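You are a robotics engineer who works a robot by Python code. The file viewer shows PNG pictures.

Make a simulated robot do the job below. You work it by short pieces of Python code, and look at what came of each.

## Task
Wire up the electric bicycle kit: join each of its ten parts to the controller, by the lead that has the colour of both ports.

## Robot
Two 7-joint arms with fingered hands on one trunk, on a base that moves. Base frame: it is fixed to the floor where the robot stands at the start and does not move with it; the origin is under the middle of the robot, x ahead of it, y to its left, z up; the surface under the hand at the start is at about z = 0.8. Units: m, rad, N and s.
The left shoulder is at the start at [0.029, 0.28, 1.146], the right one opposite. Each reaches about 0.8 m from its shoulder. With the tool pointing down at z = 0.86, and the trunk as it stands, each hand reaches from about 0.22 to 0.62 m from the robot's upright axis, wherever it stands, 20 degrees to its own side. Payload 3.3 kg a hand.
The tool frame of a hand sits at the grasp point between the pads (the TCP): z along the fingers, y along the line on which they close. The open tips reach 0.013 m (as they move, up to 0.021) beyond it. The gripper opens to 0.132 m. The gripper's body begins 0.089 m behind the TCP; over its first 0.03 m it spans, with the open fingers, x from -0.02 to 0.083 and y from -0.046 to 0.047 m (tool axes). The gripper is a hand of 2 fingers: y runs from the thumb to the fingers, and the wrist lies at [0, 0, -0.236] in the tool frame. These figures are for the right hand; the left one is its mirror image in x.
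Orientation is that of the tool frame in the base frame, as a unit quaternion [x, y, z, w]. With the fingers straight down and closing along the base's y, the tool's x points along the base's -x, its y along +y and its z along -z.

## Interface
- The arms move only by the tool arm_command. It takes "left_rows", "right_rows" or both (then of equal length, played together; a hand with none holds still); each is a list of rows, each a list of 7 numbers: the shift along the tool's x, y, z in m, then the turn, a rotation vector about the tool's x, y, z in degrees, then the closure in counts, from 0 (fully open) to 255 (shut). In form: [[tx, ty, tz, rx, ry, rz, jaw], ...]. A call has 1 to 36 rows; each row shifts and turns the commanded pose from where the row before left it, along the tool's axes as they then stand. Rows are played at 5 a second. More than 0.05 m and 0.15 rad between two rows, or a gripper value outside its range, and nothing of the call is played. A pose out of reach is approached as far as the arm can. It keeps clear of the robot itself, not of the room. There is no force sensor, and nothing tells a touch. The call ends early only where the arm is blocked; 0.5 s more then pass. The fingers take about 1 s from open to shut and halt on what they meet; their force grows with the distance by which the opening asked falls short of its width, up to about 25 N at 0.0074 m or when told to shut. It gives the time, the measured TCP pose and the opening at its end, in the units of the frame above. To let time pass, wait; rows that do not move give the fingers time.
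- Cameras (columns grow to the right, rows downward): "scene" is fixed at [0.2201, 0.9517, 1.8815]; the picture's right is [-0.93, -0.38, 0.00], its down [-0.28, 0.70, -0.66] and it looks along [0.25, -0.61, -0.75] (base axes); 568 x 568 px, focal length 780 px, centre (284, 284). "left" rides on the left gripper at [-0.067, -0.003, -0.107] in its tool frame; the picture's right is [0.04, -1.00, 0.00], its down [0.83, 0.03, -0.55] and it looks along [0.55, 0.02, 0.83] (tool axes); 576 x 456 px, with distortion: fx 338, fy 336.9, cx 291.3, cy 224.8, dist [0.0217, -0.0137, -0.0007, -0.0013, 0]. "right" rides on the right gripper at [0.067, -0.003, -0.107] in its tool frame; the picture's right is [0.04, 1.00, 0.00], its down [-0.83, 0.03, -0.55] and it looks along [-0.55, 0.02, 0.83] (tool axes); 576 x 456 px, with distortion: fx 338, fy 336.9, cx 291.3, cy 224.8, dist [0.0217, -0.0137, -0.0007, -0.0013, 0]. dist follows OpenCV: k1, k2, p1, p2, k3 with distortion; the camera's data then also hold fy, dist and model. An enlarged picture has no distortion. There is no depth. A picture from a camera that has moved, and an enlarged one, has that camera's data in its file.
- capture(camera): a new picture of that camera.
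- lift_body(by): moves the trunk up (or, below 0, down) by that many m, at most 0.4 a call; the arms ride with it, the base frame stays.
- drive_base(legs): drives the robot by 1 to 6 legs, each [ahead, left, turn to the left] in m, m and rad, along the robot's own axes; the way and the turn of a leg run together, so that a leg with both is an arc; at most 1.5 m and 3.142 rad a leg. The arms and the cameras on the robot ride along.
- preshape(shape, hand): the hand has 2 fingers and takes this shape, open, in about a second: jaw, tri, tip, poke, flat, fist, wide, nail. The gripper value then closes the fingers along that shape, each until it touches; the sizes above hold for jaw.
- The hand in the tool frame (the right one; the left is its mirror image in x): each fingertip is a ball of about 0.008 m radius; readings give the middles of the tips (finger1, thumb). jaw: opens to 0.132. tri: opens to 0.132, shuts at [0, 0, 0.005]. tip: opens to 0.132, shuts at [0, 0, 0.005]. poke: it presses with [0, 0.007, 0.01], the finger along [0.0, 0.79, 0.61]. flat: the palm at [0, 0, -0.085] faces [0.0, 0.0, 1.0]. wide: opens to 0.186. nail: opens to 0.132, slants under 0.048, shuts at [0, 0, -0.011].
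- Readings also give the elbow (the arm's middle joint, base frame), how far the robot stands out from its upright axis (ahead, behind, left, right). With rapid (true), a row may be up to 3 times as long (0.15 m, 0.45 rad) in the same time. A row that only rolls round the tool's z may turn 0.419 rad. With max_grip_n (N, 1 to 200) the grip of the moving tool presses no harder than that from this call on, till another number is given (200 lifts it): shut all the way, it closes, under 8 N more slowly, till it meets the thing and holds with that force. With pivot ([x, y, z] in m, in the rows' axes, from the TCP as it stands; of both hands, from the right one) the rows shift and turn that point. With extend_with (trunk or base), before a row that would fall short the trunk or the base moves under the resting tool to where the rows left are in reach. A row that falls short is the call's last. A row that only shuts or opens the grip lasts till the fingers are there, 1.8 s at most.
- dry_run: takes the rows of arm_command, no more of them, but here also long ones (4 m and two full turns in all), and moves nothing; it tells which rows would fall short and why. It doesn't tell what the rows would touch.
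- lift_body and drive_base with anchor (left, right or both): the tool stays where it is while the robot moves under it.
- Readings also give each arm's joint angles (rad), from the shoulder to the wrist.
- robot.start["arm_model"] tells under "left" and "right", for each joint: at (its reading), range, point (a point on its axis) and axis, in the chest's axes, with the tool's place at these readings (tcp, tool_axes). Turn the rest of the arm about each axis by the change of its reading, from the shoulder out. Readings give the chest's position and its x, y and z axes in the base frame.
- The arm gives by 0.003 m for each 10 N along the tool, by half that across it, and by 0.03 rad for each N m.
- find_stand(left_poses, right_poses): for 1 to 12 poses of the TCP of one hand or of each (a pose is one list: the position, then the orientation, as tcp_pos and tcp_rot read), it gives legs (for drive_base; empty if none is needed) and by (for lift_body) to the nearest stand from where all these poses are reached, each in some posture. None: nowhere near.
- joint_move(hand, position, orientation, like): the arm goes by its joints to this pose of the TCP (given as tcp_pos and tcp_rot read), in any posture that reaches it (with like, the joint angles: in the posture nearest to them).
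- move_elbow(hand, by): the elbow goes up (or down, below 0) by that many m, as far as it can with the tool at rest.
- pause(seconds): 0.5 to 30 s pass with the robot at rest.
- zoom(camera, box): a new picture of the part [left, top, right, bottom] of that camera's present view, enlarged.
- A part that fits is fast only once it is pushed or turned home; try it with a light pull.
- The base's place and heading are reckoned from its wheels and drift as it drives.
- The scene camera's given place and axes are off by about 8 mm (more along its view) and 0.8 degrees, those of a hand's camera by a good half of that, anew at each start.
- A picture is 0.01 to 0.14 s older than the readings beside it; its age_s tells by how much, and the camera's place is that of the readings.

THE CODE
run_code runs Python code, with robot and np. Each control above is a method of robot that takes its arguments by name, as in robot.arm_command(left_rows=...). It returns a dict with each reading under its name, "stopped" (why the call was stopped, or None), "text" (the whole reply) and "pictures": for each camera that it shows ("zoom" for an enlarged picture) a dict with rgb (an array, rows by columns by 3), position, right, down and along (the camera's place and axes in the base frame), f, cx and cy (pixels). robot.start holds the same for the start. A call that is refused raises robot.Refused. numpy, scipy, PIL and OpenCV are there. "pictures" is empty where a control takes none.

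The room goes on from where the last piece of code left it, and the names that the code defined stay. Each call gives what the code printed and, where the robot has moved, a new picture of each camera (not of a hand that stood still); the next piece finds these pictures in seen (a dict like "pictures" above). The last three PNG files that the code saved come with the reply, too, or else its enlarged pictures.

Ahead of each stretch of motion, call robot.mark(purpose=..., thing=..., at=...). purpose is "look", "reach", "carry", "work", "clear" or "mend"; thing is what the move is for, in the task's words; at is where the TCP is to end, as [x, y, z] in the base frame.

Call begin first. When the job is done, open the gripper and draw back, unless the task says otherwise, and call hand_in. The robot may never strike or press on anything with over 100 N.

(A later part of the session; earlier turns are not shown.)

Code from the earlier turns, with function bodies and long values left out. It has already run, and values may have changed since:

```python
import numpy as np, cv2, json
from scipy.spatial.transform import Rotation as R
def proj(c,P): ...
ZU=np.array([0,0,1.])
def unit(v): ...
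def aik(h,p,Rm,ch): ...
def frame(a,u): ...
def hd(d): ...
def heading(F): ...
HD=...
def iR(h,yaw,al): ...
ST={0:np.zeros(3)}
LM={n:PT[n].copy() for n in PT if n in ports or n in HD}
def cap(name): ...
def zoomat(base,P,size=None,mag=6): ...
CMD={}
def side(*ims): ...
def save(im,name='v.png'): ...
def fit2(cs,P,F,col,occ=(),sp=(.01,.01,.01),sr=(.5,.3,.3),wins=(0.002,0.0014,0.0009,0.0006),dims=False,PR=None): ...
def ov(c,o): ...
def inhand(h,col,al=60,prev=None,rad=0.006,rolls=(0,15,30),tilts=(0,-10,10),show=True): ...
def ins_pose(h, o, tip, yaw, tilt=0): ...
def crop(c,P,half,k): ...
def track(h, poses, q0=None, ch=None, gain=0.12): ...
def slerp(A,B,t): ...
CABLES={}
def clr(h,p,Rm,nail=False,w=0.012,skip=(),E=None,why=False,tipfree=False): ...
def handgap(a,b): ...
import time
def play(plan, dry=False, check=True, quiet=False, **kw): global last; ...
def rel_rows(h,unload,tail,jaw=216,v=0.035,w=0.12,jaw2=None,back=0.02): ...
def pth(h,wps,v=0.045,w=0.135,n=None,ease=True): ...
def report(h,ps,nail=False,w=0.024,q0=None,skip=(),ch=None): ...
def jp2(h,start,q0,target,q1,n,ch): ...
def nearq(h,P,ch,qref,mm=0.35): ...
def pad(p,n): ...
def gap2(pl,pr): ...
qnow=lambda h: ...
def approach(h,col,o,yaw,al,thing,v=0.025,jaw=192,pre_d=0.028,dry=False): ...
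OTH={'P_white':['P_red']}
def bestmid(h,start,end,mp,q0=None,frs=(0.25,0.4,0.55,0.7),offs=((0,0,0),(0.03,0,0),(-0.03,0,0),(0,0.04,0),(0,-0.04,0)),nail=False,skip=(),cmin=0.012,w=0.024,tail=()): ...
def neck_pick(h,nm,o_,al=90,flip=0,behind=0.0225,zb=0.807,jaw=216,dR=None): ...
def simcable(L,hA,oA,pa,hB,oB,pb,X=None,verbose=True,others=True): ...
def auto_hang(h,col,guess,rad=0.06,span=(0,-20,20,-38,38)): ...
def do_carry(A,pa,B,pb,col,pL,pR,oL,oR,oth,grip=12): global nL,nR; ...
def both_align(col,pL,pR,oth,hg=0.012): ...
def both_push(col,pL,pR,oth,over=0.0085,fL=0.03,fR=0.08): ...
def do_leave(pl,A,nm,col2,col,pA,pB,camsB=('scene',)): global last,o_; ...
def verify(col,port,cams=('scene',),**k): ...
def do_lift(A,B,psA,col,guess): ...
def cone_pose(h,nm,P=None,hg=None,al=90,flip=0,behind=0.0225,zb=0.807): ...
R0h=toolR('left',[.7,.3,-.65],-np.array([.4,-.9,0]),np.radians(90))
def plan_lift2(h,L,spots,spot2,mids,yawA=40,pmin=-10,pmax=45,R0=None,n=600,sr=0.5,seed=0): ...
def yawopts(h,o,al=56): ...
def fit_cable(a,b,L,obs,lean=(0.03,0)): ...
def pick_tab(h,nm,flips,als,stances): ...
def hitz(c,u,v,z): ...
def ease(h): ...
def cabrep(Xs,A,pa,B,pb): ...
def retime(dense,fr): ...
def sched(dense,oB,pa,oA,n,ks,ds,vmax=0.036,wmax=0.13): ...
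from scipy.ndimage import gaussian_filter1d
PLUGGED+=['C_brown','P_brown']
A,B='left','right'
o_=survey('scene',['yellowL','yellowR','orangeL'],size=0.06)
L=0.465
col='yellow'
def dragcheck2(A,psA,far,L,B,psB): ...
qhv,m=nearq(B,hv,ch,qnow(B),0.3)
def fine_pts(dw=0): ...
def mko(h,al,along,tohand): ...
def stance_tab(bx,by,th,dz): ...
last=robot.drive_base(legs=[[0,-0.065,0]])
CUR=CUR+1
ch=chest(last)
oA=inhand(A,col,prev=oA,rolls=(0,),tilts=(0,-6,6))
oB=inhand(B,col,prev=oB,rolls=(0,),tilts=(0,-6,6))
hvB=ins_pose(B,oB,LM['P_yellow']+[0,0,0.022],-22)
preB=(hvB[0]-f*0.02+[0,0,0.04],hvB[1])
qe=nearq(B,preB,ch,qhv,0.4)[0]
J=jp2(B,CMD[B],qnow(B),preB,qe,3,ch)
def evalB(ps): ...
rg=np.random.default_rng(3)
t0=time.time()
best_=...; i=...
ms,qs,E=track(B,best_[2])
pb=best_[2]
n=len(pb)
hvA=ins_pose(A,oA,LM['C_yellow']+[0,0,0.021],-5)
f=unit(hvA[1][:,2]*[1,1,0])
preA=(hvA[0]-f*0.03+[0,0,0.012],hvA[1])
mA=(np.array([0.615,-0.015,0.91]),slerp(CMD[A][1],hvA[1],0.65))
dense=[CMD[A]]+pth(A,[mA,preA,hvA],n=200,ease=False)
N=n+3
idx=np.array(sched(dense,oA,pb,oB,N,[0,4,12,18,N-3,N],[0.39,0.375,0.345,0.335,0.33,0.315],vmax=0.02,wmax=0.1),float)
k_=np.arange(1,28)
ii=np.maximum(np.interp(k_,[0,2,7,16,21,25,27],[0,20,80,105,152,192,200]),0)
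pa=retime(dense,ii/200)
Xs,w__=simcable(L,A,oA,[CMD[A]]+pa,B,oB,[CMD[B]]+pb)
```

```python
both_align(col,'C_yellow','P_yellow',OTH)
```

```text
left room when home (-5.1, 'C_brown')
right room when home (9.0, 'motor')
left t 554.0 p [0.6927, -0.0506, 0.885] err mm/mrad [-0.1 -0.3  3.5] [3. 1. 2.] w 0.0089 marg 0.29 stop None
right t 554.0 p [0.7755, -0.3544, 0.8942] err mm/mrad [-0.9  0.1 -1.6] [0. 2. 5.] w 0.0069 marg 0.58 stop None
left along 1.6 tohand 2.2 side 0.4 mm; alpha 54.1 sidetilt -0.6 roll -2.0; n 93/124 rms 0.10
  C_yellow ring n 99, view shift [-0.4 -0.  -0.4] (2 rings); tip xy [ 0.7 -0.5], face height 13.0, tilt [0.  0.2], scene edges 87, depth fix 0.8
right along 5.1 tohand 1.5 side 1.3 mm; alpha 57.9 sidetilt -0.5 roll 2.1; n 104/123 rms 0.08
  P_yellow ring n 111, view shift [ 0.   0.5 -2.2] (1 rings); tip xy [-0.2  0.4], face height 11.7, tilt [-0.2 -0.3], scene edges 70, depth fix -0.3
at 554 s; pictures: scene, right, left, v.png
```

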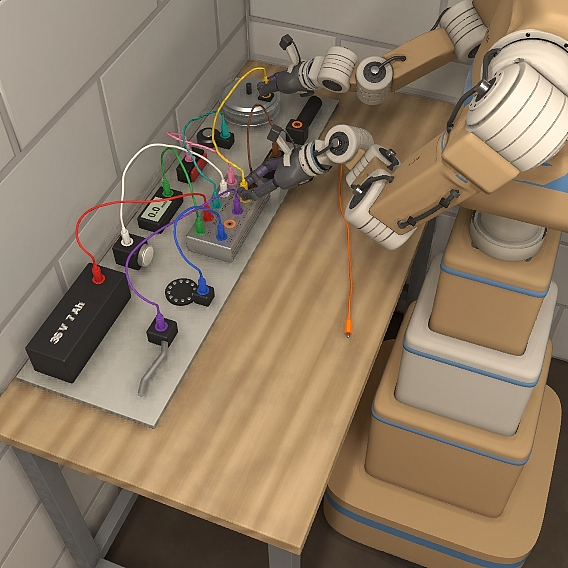

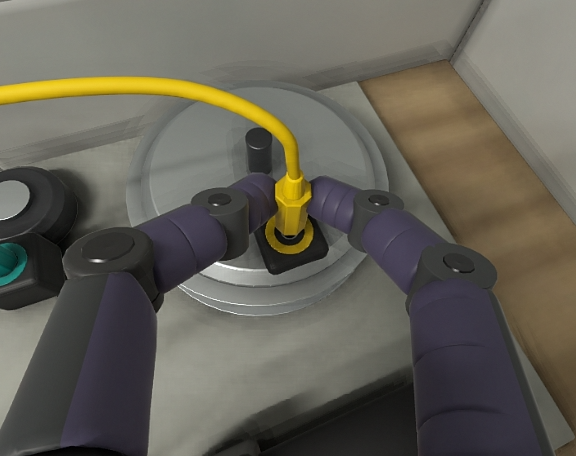

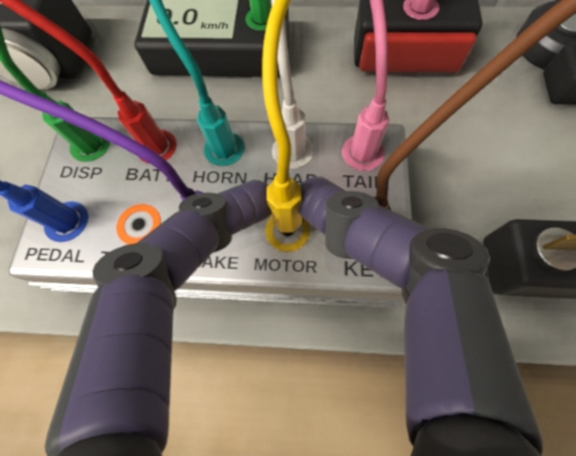

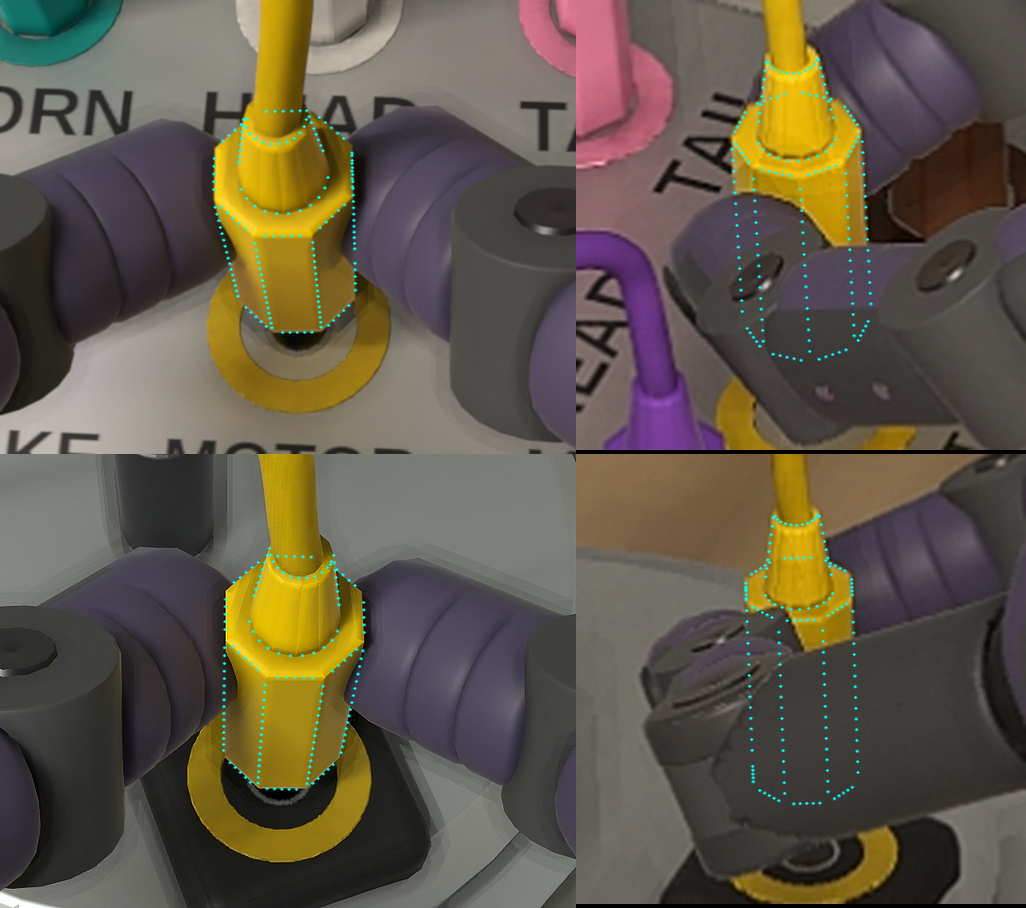

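```python
both_push(col,'C_yellow','P_yellow',OTH,fL=0.0,fR=0.05)
```

```text
left t 556.0 p [0.6926, -0.0494, 0.8694] err mm/mrad [0.5 0.4 9.4] [ -5. -10.   5.] w 0.0099 marg 0.29 stop None
right t 556.0 p [0.7772, -0.3543, 0.8824] err mm/mrad [0.1 0.8 6.8] [ 1. -6.  2.] w 0.0073 marg 0.55 stop None
left along 0.7 tohand 2.2 side 1.1 mm; alpha 54.2 sidetilt -0.1 roll -2.6; n 81/124 rms 0.11
  C_yellow ring n 50, view shift [ 1.  -0.4  0.5] (2 rings); tip xy [0.1 0.3], face height -0.1, tilt [0.7 0.3], scene edges 92, depth fix -0.3
right along 4.1 tohand 1.8 side 1.3 mm; alpha 60.0 sidetilt 0.0 roll 1.4; n 106/126 rms 0.08
  P_yellow ring n 34, view shift [0. 0. 0.] (0 rings); tip xy [ 0.5 -0.2], face height 0.4, tilt [-1.6  0.1], scene edges 69, depth fix -0.2
at 556 s; pictures: scene, right, left, v.png
```

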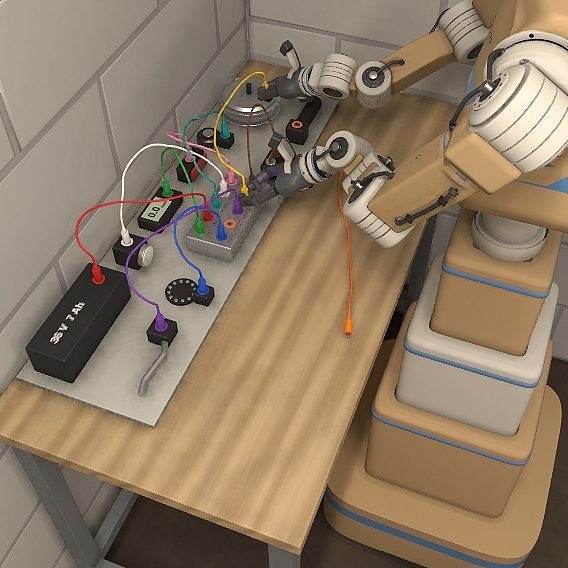

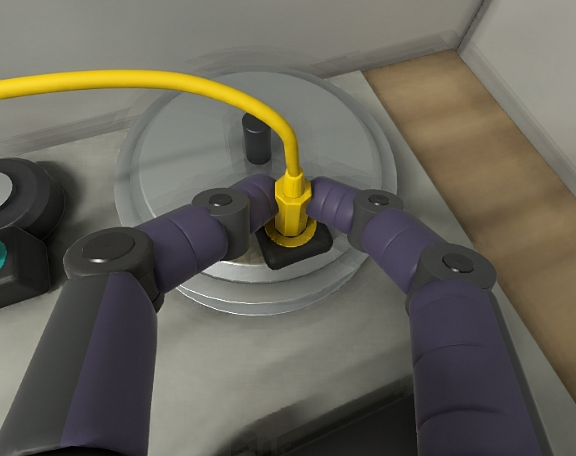

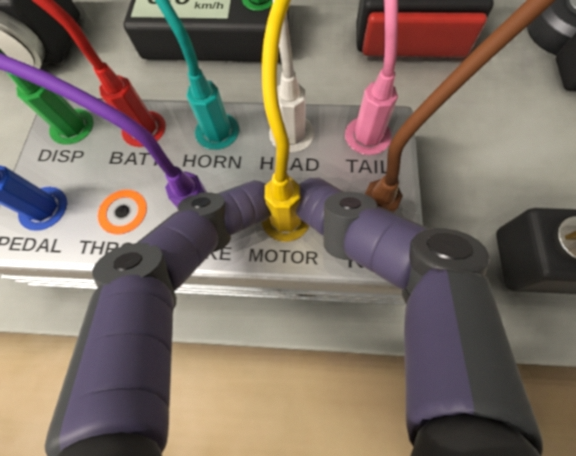

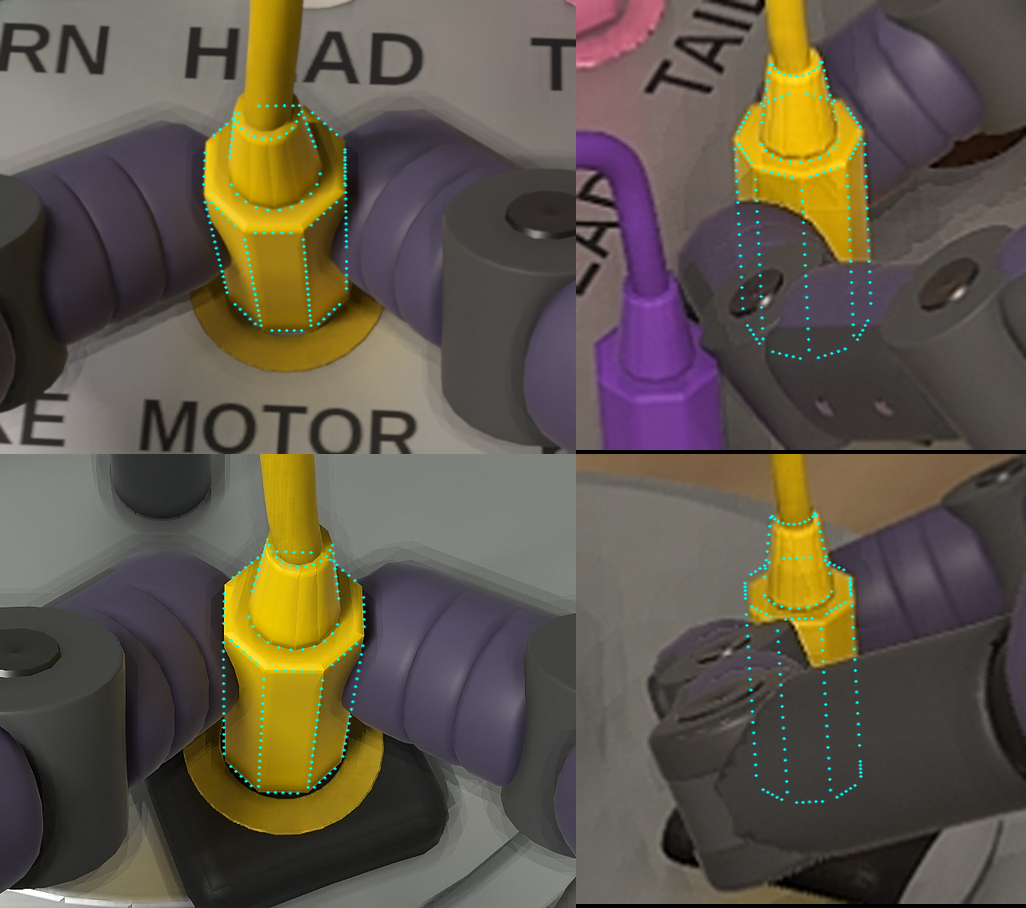

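```python
PLUGGED+=['C_yellow','P_yellow'];bs=cap('scene')
CABLES['yellow']=fit_cable('C_yellow','P_yellow',0.465,[(bs,[(243,178),(236,165),(224,155),(215,143),(215,125),(222,108),(234,88),(247,75),(260,73)]),(cap('left'),[(279,140),(271,90),(271,40),(277,5)]),(cap('right'),[(290,145),(270,115),(230,90),(150,78),(70,85),(5,93)])])
A,B='left','right';nm='orangeL'
c=zoomat(bs,LM[nm],size=0.06);x=fit2([c],LM[nm],frame(hd(HD[nm]),ZU),'orange',sp=(.005,.005,.0003),wins=(0.004,0.002,0.0012,0.0008));print((x['P']-LM[nm])*1e3,heading(x['F']),x['n'],x['N']);save(side(crop(dict(c,rgb=ov(c,x)),LM[nm],90,3)['rgb']))
pick_tab('left',nm,(-15,-8,0),(95,100,104),[(-0.079,0.195)])
```

```text
C_yellow res 39.9 len err -3 top [ 0.759 -0.219  0.996] x 0.695 0.779
[ 1.06371159 -3.15024535  0.00845192] 94.40446613989876 32 50
left orangeL flip -15 al 95 0.51/2.5 
left orangeL flip -15 al 100 0.62/2.3 
left orangeL flip -15 al 104 0.66/2.2 
left orangeL flip -8 al 95 0.46/2.5 
left orangeL flip -8 al 100 0.58/2.4 
left orangeL flip -8 al 104 0.67/2.3 
left orangeL flip 0 al 95 0.38/2.6 
left orangeL flip 0 al 100 0.52/2.5 
left orangeL flip 0 al 104 0.62/2.4
at 556 s; pictures: v.png
```

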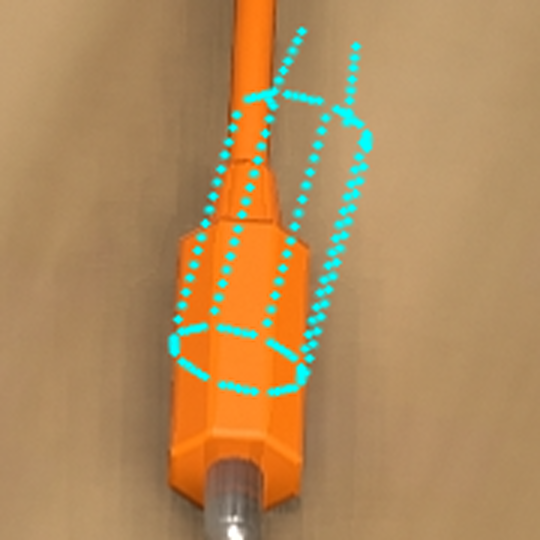

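```python
u0,v0=proj(c,LM[nm]);P1=hitz(c,u0-10,v0+30,LM[nm][2]);res=[]
for hg in(68,74,80,86):
    x=fit2([c],P1,frame(hd(hg),ZU),'orange',sp=(.005,.005,.0003),sr=(.5,.02,.3),wins=(0.003,0.002,0.0012,0.0008))
    if x: res.append(x);print(x['P'].round(4),round(heading(x['F']),1),x['n'],x['N'])
x=max(res,key=lambda r:r['score']);LM[nm]=np.r_[x['P'][:2],LM[nm][2]];HD[nm]=heading(x['F'])
save(side(crop(dict(c,rgb=ov(c,x)),LM[nm],90,3)['rgb'],c['rgb']))
CABLES['yellow']=fit_cable('C_yellow','P_yellow',0.465,[(bs,[(243,178),(236,165),(224,155),(215,143),(215,125),(222,108),(234,88),(247,75),(260,73)]),(cap('right'),[(290,145),(270,115),(230,90),(150,78),(70,85),(5,93)])])
```

```text
[0.4216 0.1387 0.8057] 68.5 29 47
[0.4232 0.1385 0.8057] 75.1 24 44
[0.4198 0.1373 0.8057] 80.8 24 47
[0.4215 0.1359 0.8057] 86.3 22 45
C_yellow res 31.4 len err -7 top [ 0.76  -0.219  0.993] x 0.695 0.779
at 556 s; pictures: v.png
```

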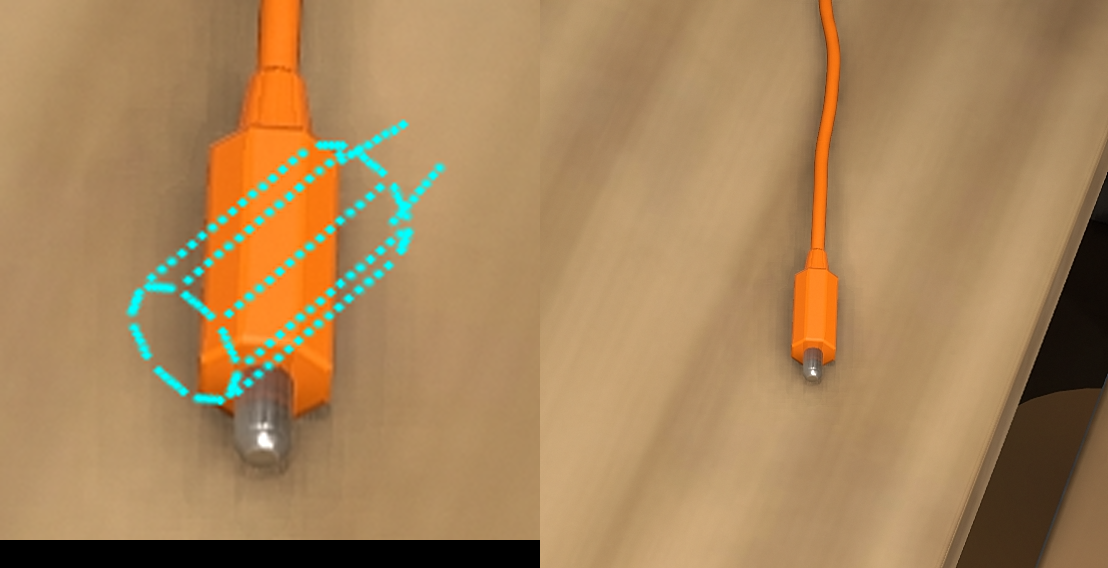

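```python
a_,b_=hitz(c,278,252,0.8057),hitz(c,272,372,0.8057);hg=np.degrees(np.arctan2(*(b_-a_)[1::-1]));P1=a_+unit(b_-a_)*0.0235;print(hg,P1.round(4))
x=fit2([c],P1,frame(hd(hg),ZU),'orange',sp=(.005,.005,.0003),sr=(.5,.02,.3),wins=(0.003,0.002,0.0012,0.0008));print(x['P'].round(4),round(heading(x['F']),1),x['n'],x['N'])
LM[nm]=np.r_[x['P'][:2],LM[nm][2]];HD[nm]=heading(x['F'])
save(side(crop(dict(c,rgb=ov(c,x)),LM[nm],90,3)['rgb']))
pick_tab('left',nm,(-18,-10,0),(100,104),[(-0.079,0.195)])
```

```text
106.11114929181247 [0.4217 0.1386 0.8057]
[0.4216 0.139  0.8057] 106.4 119 122
left orangeL flip -18 al 100 0.55/2.5 
left orangeL flip -18 al 104 0.66/2.3 
left orangeL flip -10 al 100 0.50/2.5 
left orangeL flip -10 al 104 0.61/2.4 
left orangeL flip 0 al 100 0.42/2.6 
left orangeL flip 0 al 104 0.54/2.4
at 556 s; pictures: v.png
```

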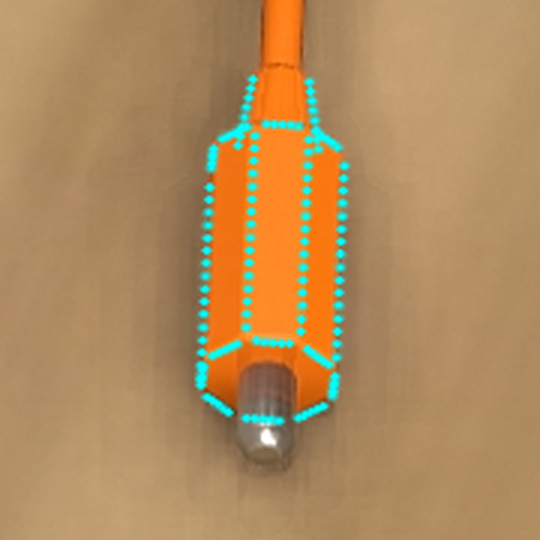

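```python
pkA=cone_pose(A,nm,al=102,flip=-10);hov=(pkA[0]+[0,0,0.045],pkA[1])
stA=(CMD[A][0]-CMD[A][1][:,2]*0.03+[0,0,0.007],CMD[A][1]);mA=bestmid(A,stA,hov,[0.56,0.03,0.905],skip=('C_yellow','yellow'),offs=((0,0,0),(0.03,0,0),(0,0.04,0),(0.03,0.04,0)))
plA=rel_rows(A,0.007,[mA,hov],v=0.04,w=0.125,jaw=222,back=0.035);report(A,plA[0],skip=('C_yellow','yellow'),w=0.016)
ms,qs,E=track(A,plA[0]);print(ms.round(2),qs[::4].round(2));print([clr(A,*x,why=True,w=0.016,skip=('C_yellow','yellow')) for x in plA[0][:8]])
rg=np.random.default_rng(2);best_=None;t0=time.time()
x0=np.array([0.67,-0.26,0.945,-15,56, 0.635,-0.15,0.945,12,56, 0.615,-0.02,0.935,36,54])
sg=np.array([0.01,0.012,0.008,6,5]*2+[0.005,0.008,0.004,3,2])
def mkB(x): return rel_rows(B,0.005,[(x[k:k+3],iR(B,x[k+3],x[k+4])) for k in(0,5,10)],v=0.03,w=0.11,jaw=217,jaw2=192,back=0.025)
for i in range(300):
    x=x0 if best_ is None else best_[1]+sg*rg.normal(0,1 if i<150 else 0.4,len(sg))*(rg.random(len(sg))<0.5)
    if not(0.60<x[10]<0.63 and -0.05<x[11]<0.0 and 0.925<x[12]<0.95 and 25<x[13]<45 and 50<x[14]<60): continue
    p_=mkB(x)[0];ms,qs,E=track(B,p_)
    if len(E)<len(p_) or ms.min()<0: continue
    wd_=E[:,1].min()-0.008;c_=min(clr(B,*y,w=0.033,skip=('P_yellow',)) for y in p_[6:]);g_=gap2(plA[0],p_)*1e-3
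    sc=min(ms.min(),0.35)+min(wd_,-0.465)*10-10*max(0,0.035-c_)-5*max(0,0.08-g_)-0.006*len(p_)
    if best_ is None or sc>best_[0]: best_=(sc,x,wd_,c_,g_,ms.min(),len(p_))
    if time.time()-t0>100: break
np.set_printoptions(suppress=True);print(i,best_[1].round(3),np.round(best_[2:],3))
plB=mkB(best_[1]);ms,qs,E=track(B,plB[0]);print(ms.round(2),E[:,1].round(3),[round(float(aik(B,*x,ch)[1][:,1].min()),3) for x in plB[0]]);print([clr(B,*x,why=True,w=0.02) for x in plB[0][:10]])
pl={A:plA,B:plB};play(pl,dry=True)
```

```text
left mid [0.59  0.07  0.905] margin 0.34 clear 26
left 19 rows, margin 0.28 at 2 clear (-5.3, 'C_brown') at 0 end [ 0.74  0.77 -1.47  2.01 -1.08 -0.65  2.65]
[0.28 0.28 0.28 0.3  0.39 0.42 0.58 0.67 0.48 0.5  0.4  0.36 0.35 0.34
 0.36 0.36 0.37 0.36 0.36] [[ 0.56 -0.12 -1.53  0.93  0.76 -0.98  2.5 ]
 [ 0.61 -0.02 -1.76  1.25  1.04 -1.21  2.36]
 [ 0.71  0.57 -1.67  1.88  0.32 -1.07  2.53]
 [ 0.66  0.84 -1.31  2.03 -0.56 -0.77  2.65]
 [ 0.73  0.84 -1.4   2.04 -0.96 -0.64  2.64]]
[(-5.3, 'C_brown'), (-5.3, 'C_brown'), (-2.2, 'C_brown'), (4.8, 'C_brown'), (32.8, 'ctl'), (43.9, 'C_purple'), (49.8, 'ctl'), (53.9, 'ctl')]
299 [ 0.662 -0.259  0.945 -4.367 46.145  0.641 -0.147  0.944 13.379 60.259
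  0.616 -0.014  0.935 41.909 55.274] [-0.465  0.043  0.116  0.422 19.   ]
[0.51 0.51 0.57 0.56 0.58 0.5  0.46 0.46 0.54 0.58 0.5  0.42 0.42 0.54
 0.66 0.69 0.67 0.63 0.59] [-0.373 -0.373 -0.386 -0.386 -0.403 -0.422 -0.439 -0.449 -0.457 -0.456
 -0.454 -0.437 -0.429 -0.422 -0.419 -0.416 -0.412 -0.401 -0.4  ] [-0.438, -0.438, -0.441, -0.445, -0.458, -0.472, -0.486, -0.497, -0.499, -0.493, -0.472, -0.442, -0.429, -0.424, -0.42, -0.417, -0.413, -0.406, -0.402]
[(0.4, 'P_yellow'), (0.4, 'P_yellow'), (0.5, 'P_yellow'), (2.8, 'P_yellow'), (21.8, 'P_yellow'), (42.7, 'motor'), (49.6, 'cab_brown'), (51.5, 'cab_brown'), (52.1, 'cab_brown'), (45.2, 'cab_brown')]
19 rows; ok
at 556 s; pictures: scene
```

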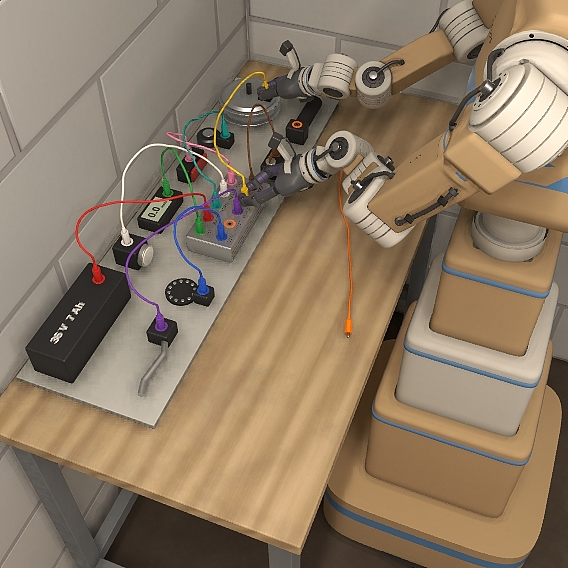

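```python
x0=best_[1].copy();x0[3]=-18;x0[8]=0;best_=None;t0=time.time()
for i in range(300):
    x=x0 if best_ is None else best_[1]+sg*rg.normal(0,1 if i<150 else 0.4,len(sg))*(rg.random(len(sg))<0.5)
    if not(0.60<x[10]<0.63 and -0.05<x[11]<0.0 and 0.925<x[12]<0.95 and 25<x[13]<45 and 50<x[14]<60): continue
    p_=mkB(x)[0];ms,qs,E=track(B,p_)
    if len(E)<len(p_) or ms.min()<0: continue
    wd_=min(aik(B,*y,ch)[1][:,1].min() for y in p_[4:13]);c_=min(clr(B,*y,w=0.033,skip=('P_yellow',)) for y in p_[6:]);g_=gap2(plA[0],p_)*1e-3
    sc=min(ms.min(),0.35)+min(wd_,-0.475)*10-10*max(0,0.03-c_)-5*max(0,0.08-g_)-0.006*len(p_)
    if best_ is None or sc>best_[0]: best_=(sc,x,wd_,c_,g_,ms.min(),len(p_))
    if time.time()-t0>90: break
print(i,best_[1].round(3),np.round(best_[2:],3))
plB=mkB(best_[1]);ms,qs,E=track(B,plB[0]);print(ms.round(2),E[:,1].round(3),qs[:,5].round(2))
pl={A:plA,B:plB};play(pl,dry=True)
```

```text
Traceback (most recent call last):
  File "code333", line 11, in <module>
    print(i,best_[1].round(3),np.round(best_[2:],3))
            ~~~~~^^^
TypeError: 'NoneType' object is not subscriptable
at 556 s; pictures: none, as the robot has not moved
```

```python
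x0=np.array([0.662,-0.259,0.945,-4.4,46.1,0.641,-0.147,0.944,13.4,60.2,0.616,-0.014,0.935,41.9,55.3]);best_=None;t0=time.time()
for i in range(400):
    x=x0 if best_ is None else best_[1]+sg*rg.normal(0,1 if i<250 else 0.4,len(sg))*(rg.random(len(sg))<0.5)
    if not(0.60<x[10]<0.63 and -0.05<x[11]<0.0 and 0.925<x[12]<0.95 and 25<x[13]<45 and 50<x[14]<60): continue
    p_=mkB(x)[0];ms,qs,E=track(B,p_)
    if len(E)<len(p_) or ms.min()<0: continue
    wd_=min(aik(B,*y,ch)[1][:,1].min() for y in p_[4:13]);c_=min(clr(B,*y,w=0.033,skip=('P_yellow',)) for y in p_[6:]);g_=gap2(plA[0],p_)*1e-3
    sc=min(ms.min(),0.33)+min(wd_,-0.475)*10-10*max(0,0.03-c_)-5*max(0,0.08-g_)-0.006*len(p_)
    if best_ is None or sc>best_[0]: best_=(sc,x,wd_,c_,g_,ms.min(),len(p_))
    if time.time()-t0>110: break
print(i,best_[1].round(3),np.round(best_[2:],3))
plB=mkB(best_[1]);ms,qs,E=track(B,plB[0]);print(ms.round(2),E[:,1].round(3),qs[:,5].round(2))
pl={A:plA,B:plB};play(pl,dry=True)
```

```text
399 [  0.665  -0.252   0.944 -12.551  30.13    0.628  -0.167   0.957  14.325
  57.781   0.601  -0.02    0.936  41.961  55.363] [-0.474  0.033  0.111  0.382 22.   ]
[0.51 0.51 0.57 0.57 0.58 0.54 0.54 0.58 0.48 0.4  0.46 0.55 0.54 0.42
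 0.38 0.46 0.62 0.65 0.69 0.69 0.64 0.6 ] [-0.373 -0.373 -0.386 -0.386 -0.401 -0.414 -0.416 -0.414 -0.406 -0.399
 -0.411 -0.427 -0.44  -0.446 -0.44  -0.444 -0.445 -0.44  -0.43  -0.417
 -0.404 -0.394] [-0.7  -0.7  -0.78 -0.79 -0.93 -1.12 -1.27 -1.41 -1.53 -1.6  -1.55 -1.46
 -1.37 -1.27 -1.09 -0.97 -0.92 -0.87 -0.84 -0.81 -0.8  -0.78]
22 rows; ok
at 556 s; pictures: scene
```

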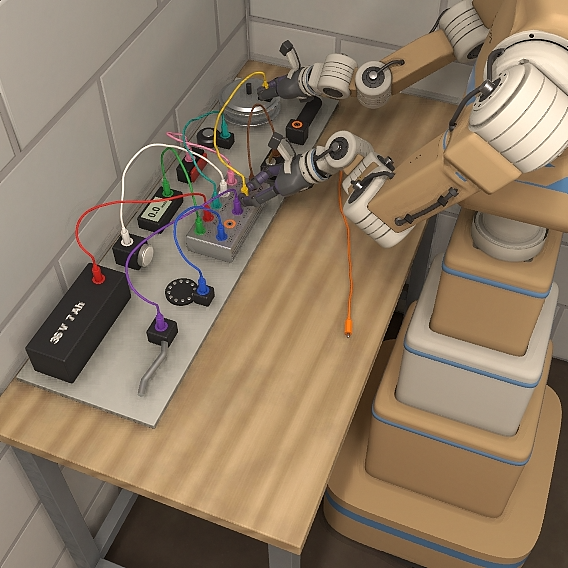

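```python
x0=np.array([0.668,-0.255,0.94,-6,52,0.641,-0.147,0.944,13.4,60.2,0.616,-0.014,0.935,41.9,55.3])
plB=mkB(x0);ms,qs,E=track(B,plB[0]);print(ms.round(2),E[:,1].round(3),qs[:,5].round(2),min(aik(B,*y,ch)[1][:,1].min() for y in plB[0]).round(3));report(B,plB[0][5:],w=0.033,q0=qs[4])
pl={A:plA,B:plB};play(pl,dry=True)
```

```text
[0.51 0.51 0.57 0.56 0.58 0.5  0.42 0.38 0.38 0.38 0.34 0.34 0.38 0.5
 0.66 0.69 0.66 0.64 0.59] [-0.373 -0.373 -0.386 -0.384 -0.401 -0.424 -0.435 -0.447 -0.455 -0.453
 -0.444 -0.435 -0.429 -0.425 -0.422 -0.416 -0.41  -0.403 -0.4  ] [-0.7  -0.7  -0.78 -0.78 -0.91 -1.06 -1.13 -1.21 -1.25 -1.24 -1.18 -1.07
 -1.03 -0.97 -0.91 -0.84 -0.81 -0.79 -0.78] -0.482
right 14 rows, margin 0.34 at 5 clear (30.3, 'rwall') at 3 end [ 0.63  0.23 -1.47  1.61  0.12 -0.78  2.41]
19 rows; ok
at 556 s; pictures: scene
```

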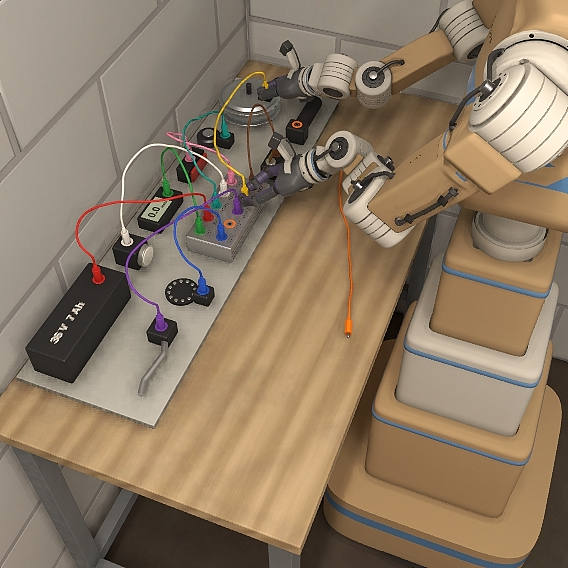

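```python
do_leave(pl,A,nm,'orange','yellow','P_yellow','C_yellow',camsB=('scene','right'))
print(qnow(A).round(2),qnow(B).round(2),last['right_elbow'])
im_=verify('purple','C_purple',('right',))+verify('brown','C_brown',('right',))
```

```text
left t 561.4 p [0.4277, 0.116, 0.843] err mm/mrad [-0.2 -0.1  1.8] [-4.  3.  2.] w 0.0171 marg 0.31 stop None
right t 561.4 p [0.6135, -0.0138, 0.9343] err mm/mrad [-2.5  0.2 -0.7] [-1.  1. -2.] w 0.0323 marg 0.60 stop None
left orangeL [ 0.2  1.6 -0. ] 104 0.04 106.7
P_yellow scene face [-0.1  0.5 -0.4] tilt [-1.8  2.1] 132 149
C_yellow scene face [-0.2  0.2 -0.2] tilt [-0.5  1.2] 146 158
C_yellow right face [ 0.3 -0.1 -1.7] as height -1.2 36 53
[ 0.79  0.77 -1.56  2.05 -1.05 -0.66  2.7 ] [ 0.46  0.2  -1.28  1.65  0.13 -0.79  2.17] [0.3619, -0.3939, 1.0832]
C_purple right face [-0.1  0.  -0.6] as height -0.8 91 127
C_brown right face [ 0.2  0.2 -1.2] as height -1.0 50 71
at 562 s; pictures: scene, right, left, v.png
```

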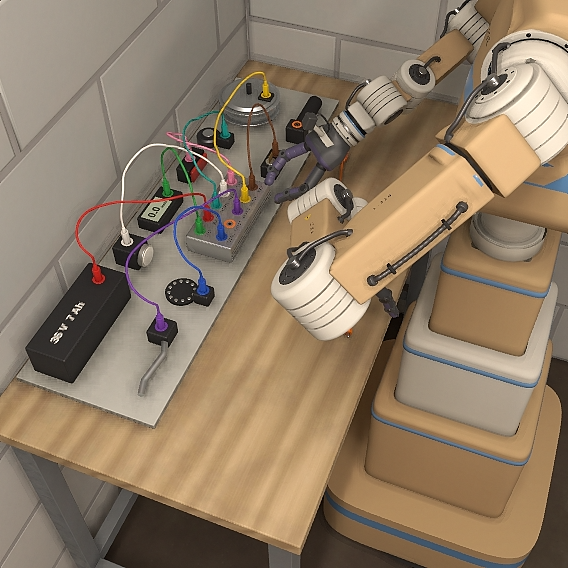

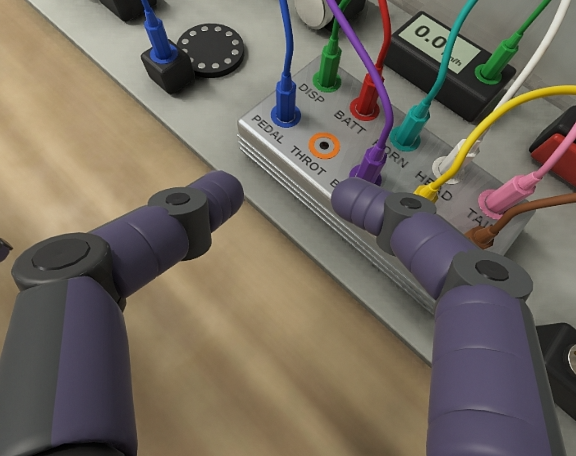

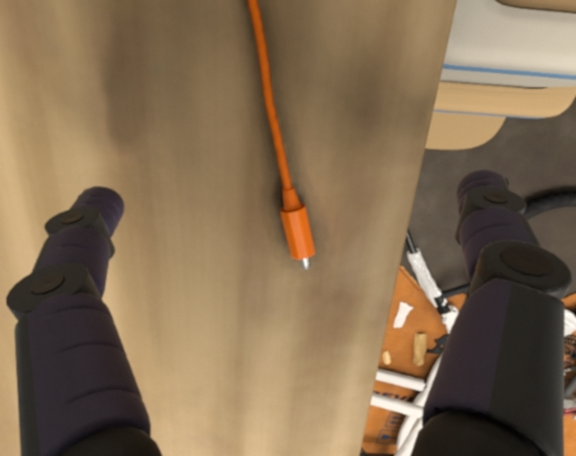

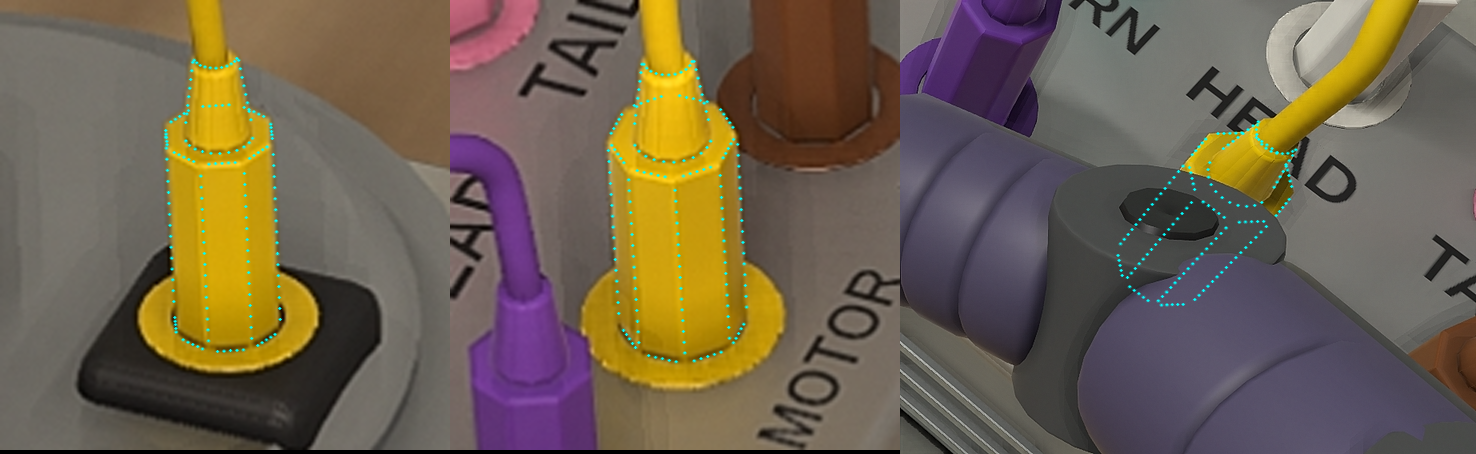

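```python
robot.mark(purpose='reach',thing='orange lead',at=[float(x) for x in pkA[0]])
neck_pick(A,nm,o_,al=102,flip=-10,zb=0.8075);ease(A);print(qnow(A).round(2))
```

```text
left t 565.1 p [0.4279, 0.117, 0.7979] err mm/mrad [-0.2  0.   1.2] [-3. -2. -2.] w 0.0127 marg 0.53 stop None
left t 566.3 p [0.4295, 0.1174, 0.7985] err mm/mrad [ 1.4  0.4 -0.4] [-2. -3. -2.] w 0.0006 marg 0.52 stop None
[ 0.7   0.75 -1.57  1.88 -0.87 -0.66  2.48]
at 566 s; pictures: scene, left, v.png
```

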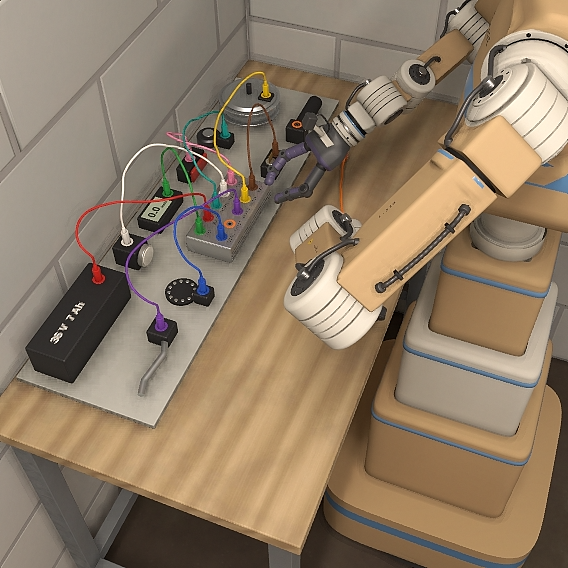

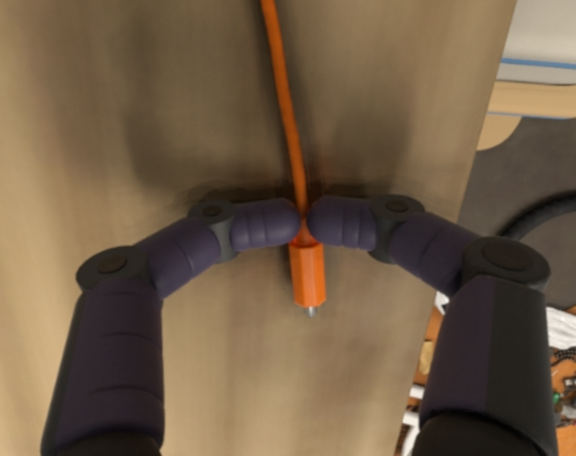

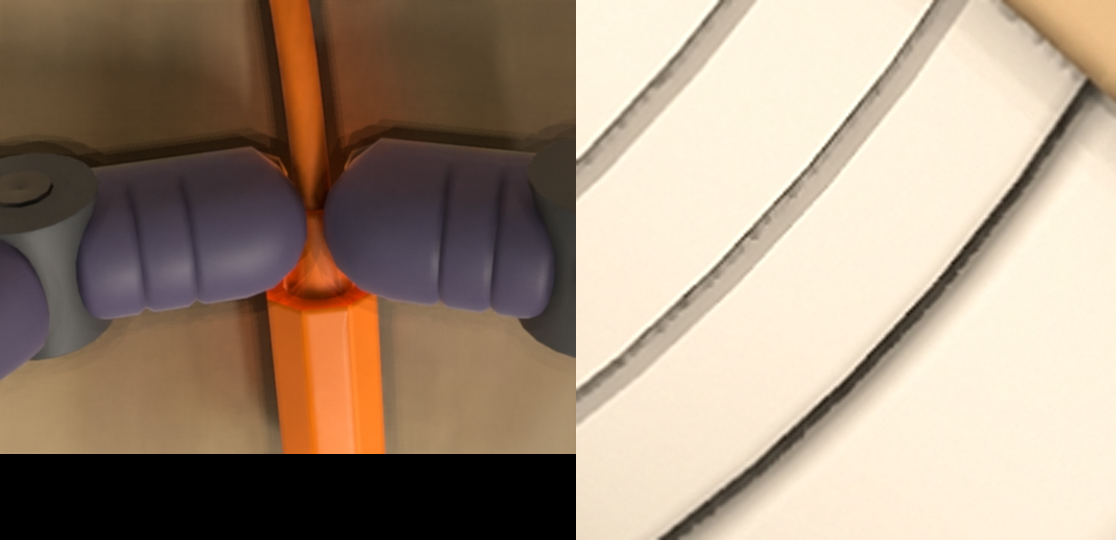

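```python
L=0.465;col='orange';spot2=np.array([0.58,0.08,0.88])
for mid in([0.53,0.22,1.05],[0.55,0.25,1.08]):
    psA,spot1=plan_lift2(A,L,([0.595,0.08,0.872],[0.61,0.105,0.877]),spot2,mid,R0=R0h,pmin=15,n=600,sr=0.35)
    ms,qs,E=track(A,psA);print(ms.round(2),qs[:,5].round(1))
    dragcheck2(A,psA,[0.571,-0.29,0.807],L,B,[CMD[B]]*len(psA))
```

```text
H [0.653 0.098 1.289] z [ 0.46 -0.89 -0.  ] a [ 0.65  0.34 -0.68] spot [0.61  0.081 0.877] [ 0.87  1.25 -0.9   2.05 -0.16  0.35  2.11] m 0.46
left mid [0.53 0.22 1.05] margin 0.38 clear 56
left 21 rows, margin 0.20 at 4 clear (28.7, 'table') at 0 end [ 1.37  1.3  -1.55  2.05  0.08  0.35  2.17]
gap 119
23 rows; ok
[0.52 0.49 0.42 0.3  0.27 0.21 0.2  0.22 0.27 0.33 0.41 0.5  0.59 0.67
 0.66 0.62 0.58 0.54 0.5  0.48 0.46 0.46 0.46] [-0.6 -0.7 -0.7 -0.6 -0.6 -0.6 -0.4 -0.3 -0.1  0.1  0.2  0.4  0.6  0.7
  0.7  0.7  0.7  0.6  0.6  0.5  0.5  0.4  0.4]
[([0.57, -0.29], 158), ([0.57, -0.29], 153), ([0.57, -0.29], 145), ([0.57, -0.28], 125), ([0.56, -0.27], 108), ([0.56, -0.26], 97), ([0.56, -0.24], 89), ([0.55, -0.23], 82), ([0.55, -0.22], 77), ([0.55, -0.2], 71), ([0.55, -0.19], 67), ([0.54, -0.18], 62), ([0.54, -0.16], 57), ([0.54, -0.14], 50), ([0.54, -0.12], 42), ([0.54, -0.1], 34), ([0.54, -0.08], 27), ([0.55, -0.06], 25), ([0.55, -0.02], 28), ([0.57, 0.03], 50), ([0.58, 0.12], 104), ([0.59, 0.1], 85), ([0.6, 0.09], 77)]
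H [0.653 0.098 1.289] z [ 0.46 -0.89 -0.  ] a [ 0.65  0.34 -0.68] spot [0.61  0.081 0.877] [ 0.87  1.25 -0.9   2.05 -0.16  0.35  2.11] m 0.46
left mid [0.55 0.25 1.08] margin 0.40 clear 54
left 23 rows, margin 0.19 at 4 clear (28.6, 'table') at 0 end [ 0.8   1.23 -0.81  2.05 -0.2   0.35  2.1 ]
gap 119
25 rows; ok
[0.52 0.49 0.43 0.29 0.26 0.2  0.19 0.21 0.25 0.32 0.4  0.5  0.61 0.72
 0.85 0.74 0.78 0.83 0.73 0.64 0.57 0.52 0.48 0.47 0.46] [-0.6 -0.7 -0.7 -0.6 -0.6 -0.6 -0.5 -0.3 -0.1  0.   0.2  0.4  0.6  0.7
  0.9  1.   1.   0.9  0.9  0.8  0.7  0.6  0.5  0.4  0.4]
[([0.57, -0.29], 158), ([0.57, -0.29], 153), ([0.57, -0.29], 145), ([0.57, -0.28], 125), ([0.56, -0.27], 108), ([0.56, -0.26], 97), ([0.56, -0.24], 89), ([0.55, -0.23], 83), ([0.55, -0.22], 78), ([0.55, -0.2], 73), ([0.54, -0.19], 70), ([0.54, -0.18], 67), ([0.54, -0.16], 64), ([0.54, -0.15], 62), ([0.54, -0.13], 60), ([0.54, -0.1], 57), ([0.54, -0.08], 55), ([0.54, -0.05], 52), ([0.54, -0.03], 48), ([0.55, -0.01], 48), ([0.56, 0.02], 54), ([0.58, 0.07], 79), ([0.58, 0.12], 111), ([0.59, 0.1], 86), ([0.6, 0.09], 77)]
at 566 s; pictures: scene
```

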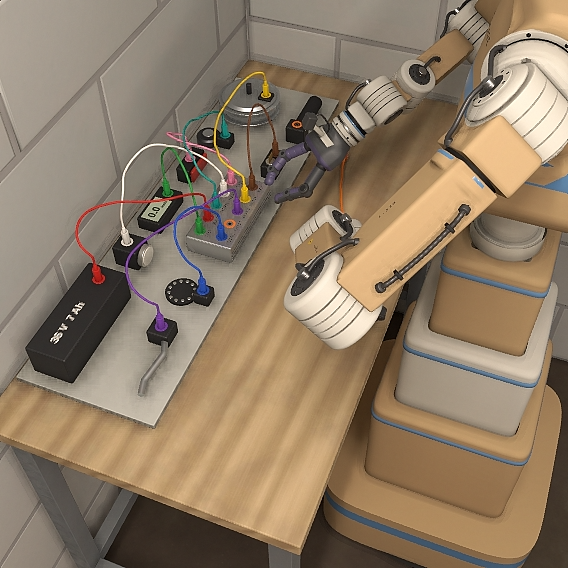

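```python
oB=do_lift(A,B,psA,col,spot1-[0,0.02,0])
if oB: print(oB['P'].round(4),oB['F'][:,0].round(2));yawopts(B,oB,54)
```

```text
left t 571.8 p [0.6535, 0.0978, 1.2924] err mm/mrad [ 0.2 -0.1  3.3] [ 2.  2. -3.] w 0.0002 marg 0.44 stop None
   [0.63   0.0414 0.8749] [ 3.1 -1.4] 76 103
   [0.6315 0.0449 0.8684] [-0.3 -5.5] 51 93
   [0.6305 0.0433 0.8724] [ 2.1 -0. ] 49 90
along 57.8 tohand -43.4 side -34.6 mm; alpha 53.9 sidetilt 3.0 roll 6.1; n 81/103 rms 0.09
[0.63   0.0414 0.8749] [ 0.05 -0.02 -1.  ]
ask -10 yaw 4 z [ 0.84  0.06 -0.55] None m -1.00 (39.3, 'ctl')
ask 30 yaw 48 z [ 0.55  0.61 -0.57] [ 0.53  0.01 -1.32  1.21  0.04 -0.51  2.15] m 0.41 (28.3, 'ctl')
ask 90 yaw 93 z [-0.04  0.79 -0.61] [ 1.04 -0.23 -2.05  0.39 -0.2   0.69  2.55] m 0.17 (15.6, 'cab_purple')
at 575 s; pictures: scene, left, v.png
```

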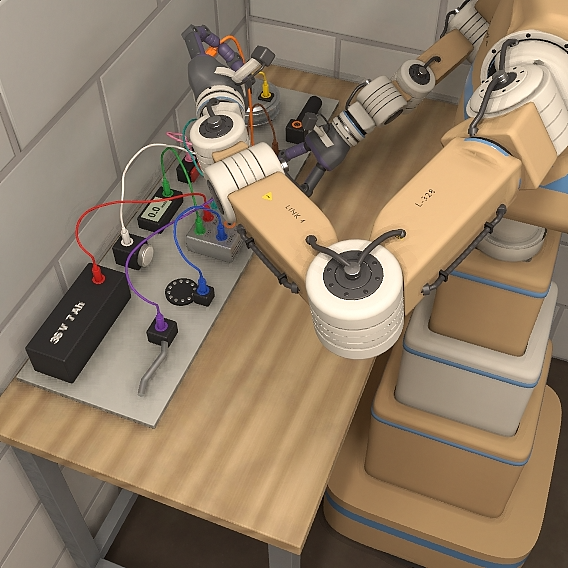

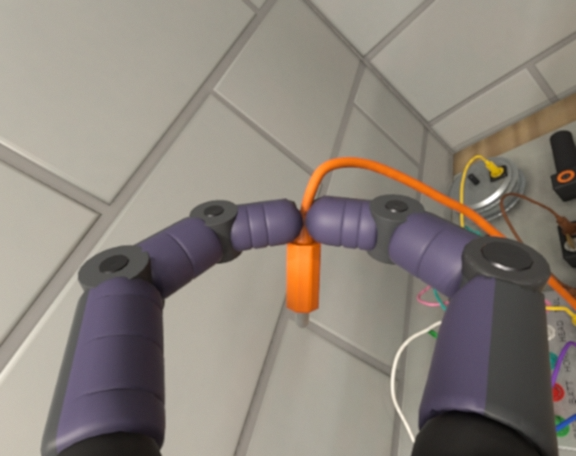

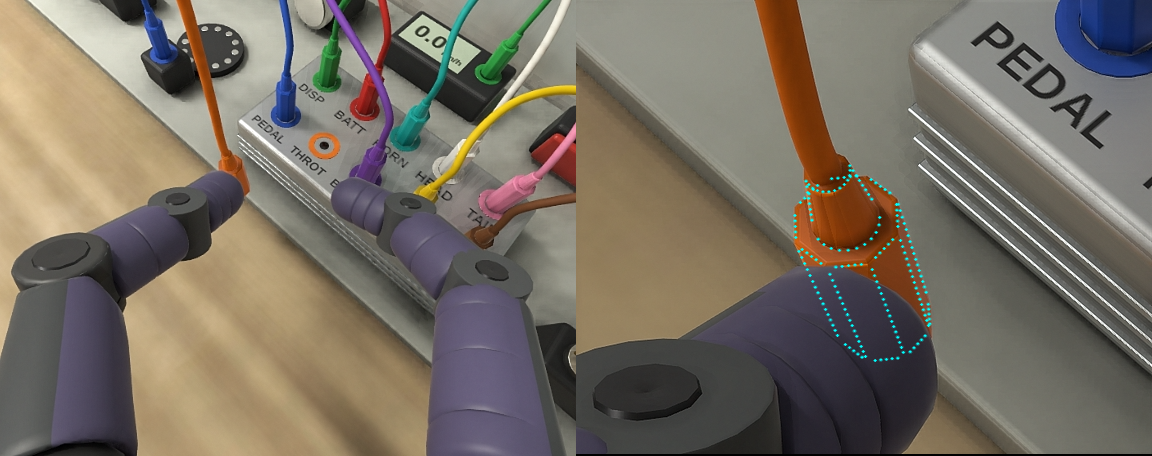

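```python
time.sleep(2.8)
o=auto_hang(B,col,oB['P'],span=(0,));print(o['P'].round(4),oB['P'].round(4));yawopts(B,o,54)
oB=approach(B,col,o,48,54,'orange lead')
```

```text
[0.6327 0.0632 0.8592] [-0.3 -3.2] 56 120
   [0.6295 0.0555 0.8796] [ -4.  -11.5] 41 92
along 69.9 tohand -64.2 side -49.1 mm; alpha 57.6 sidetilt 2.1 roll 3.9; n 66/120 rms 0.14
[0.6327 0.0632 0.8592] [0.63   0.0414 0.8749]
ask -10 yaw -0 z [ 0.81 -0.   -0.59] None m -1.00 (30.2, 'ctl')
ask 30 yaw 46 z [ 0.55  0.56 -0.62] None m -1.00 (15.0, 'ctl')
ask 70 yaw 92 z [-0.03  0.77 -0.63] None m -1.00 (7.9, 'C_blue')
right 6 rows, margin -2.00 at 3 clear (0, '?') at 0 end [ 0.34 -0.18 -0.99  1.08  0.04 -0.54  1.77]
right t 579.6 p [0.6282, 0.0616, 0.8671] err mm/mrad [ 0.1  0.  -0.7] [ 1.  2. -2.] w 0.0323 marg 0.30 stop None
[0.6271 0.0576 0.875 ] tilt [ 2.1 -0.1] along -10.6 tohand 6.7 side 0.3 mm; alpha 50.0 sidetilt -0.2 roll -0.2; n 110/142 rms 0.09 [142]
[0.6271 0.0576 0.875 ] tilt [2.2 0. ] along -10.6 tohand 6.6 side 0.3 mm; alpha 49.8 sidetilt -0.3 roll 0.3; n 109/142 rms 0.10 [142]
at 580 s; pictures: scene, right, v.png
```

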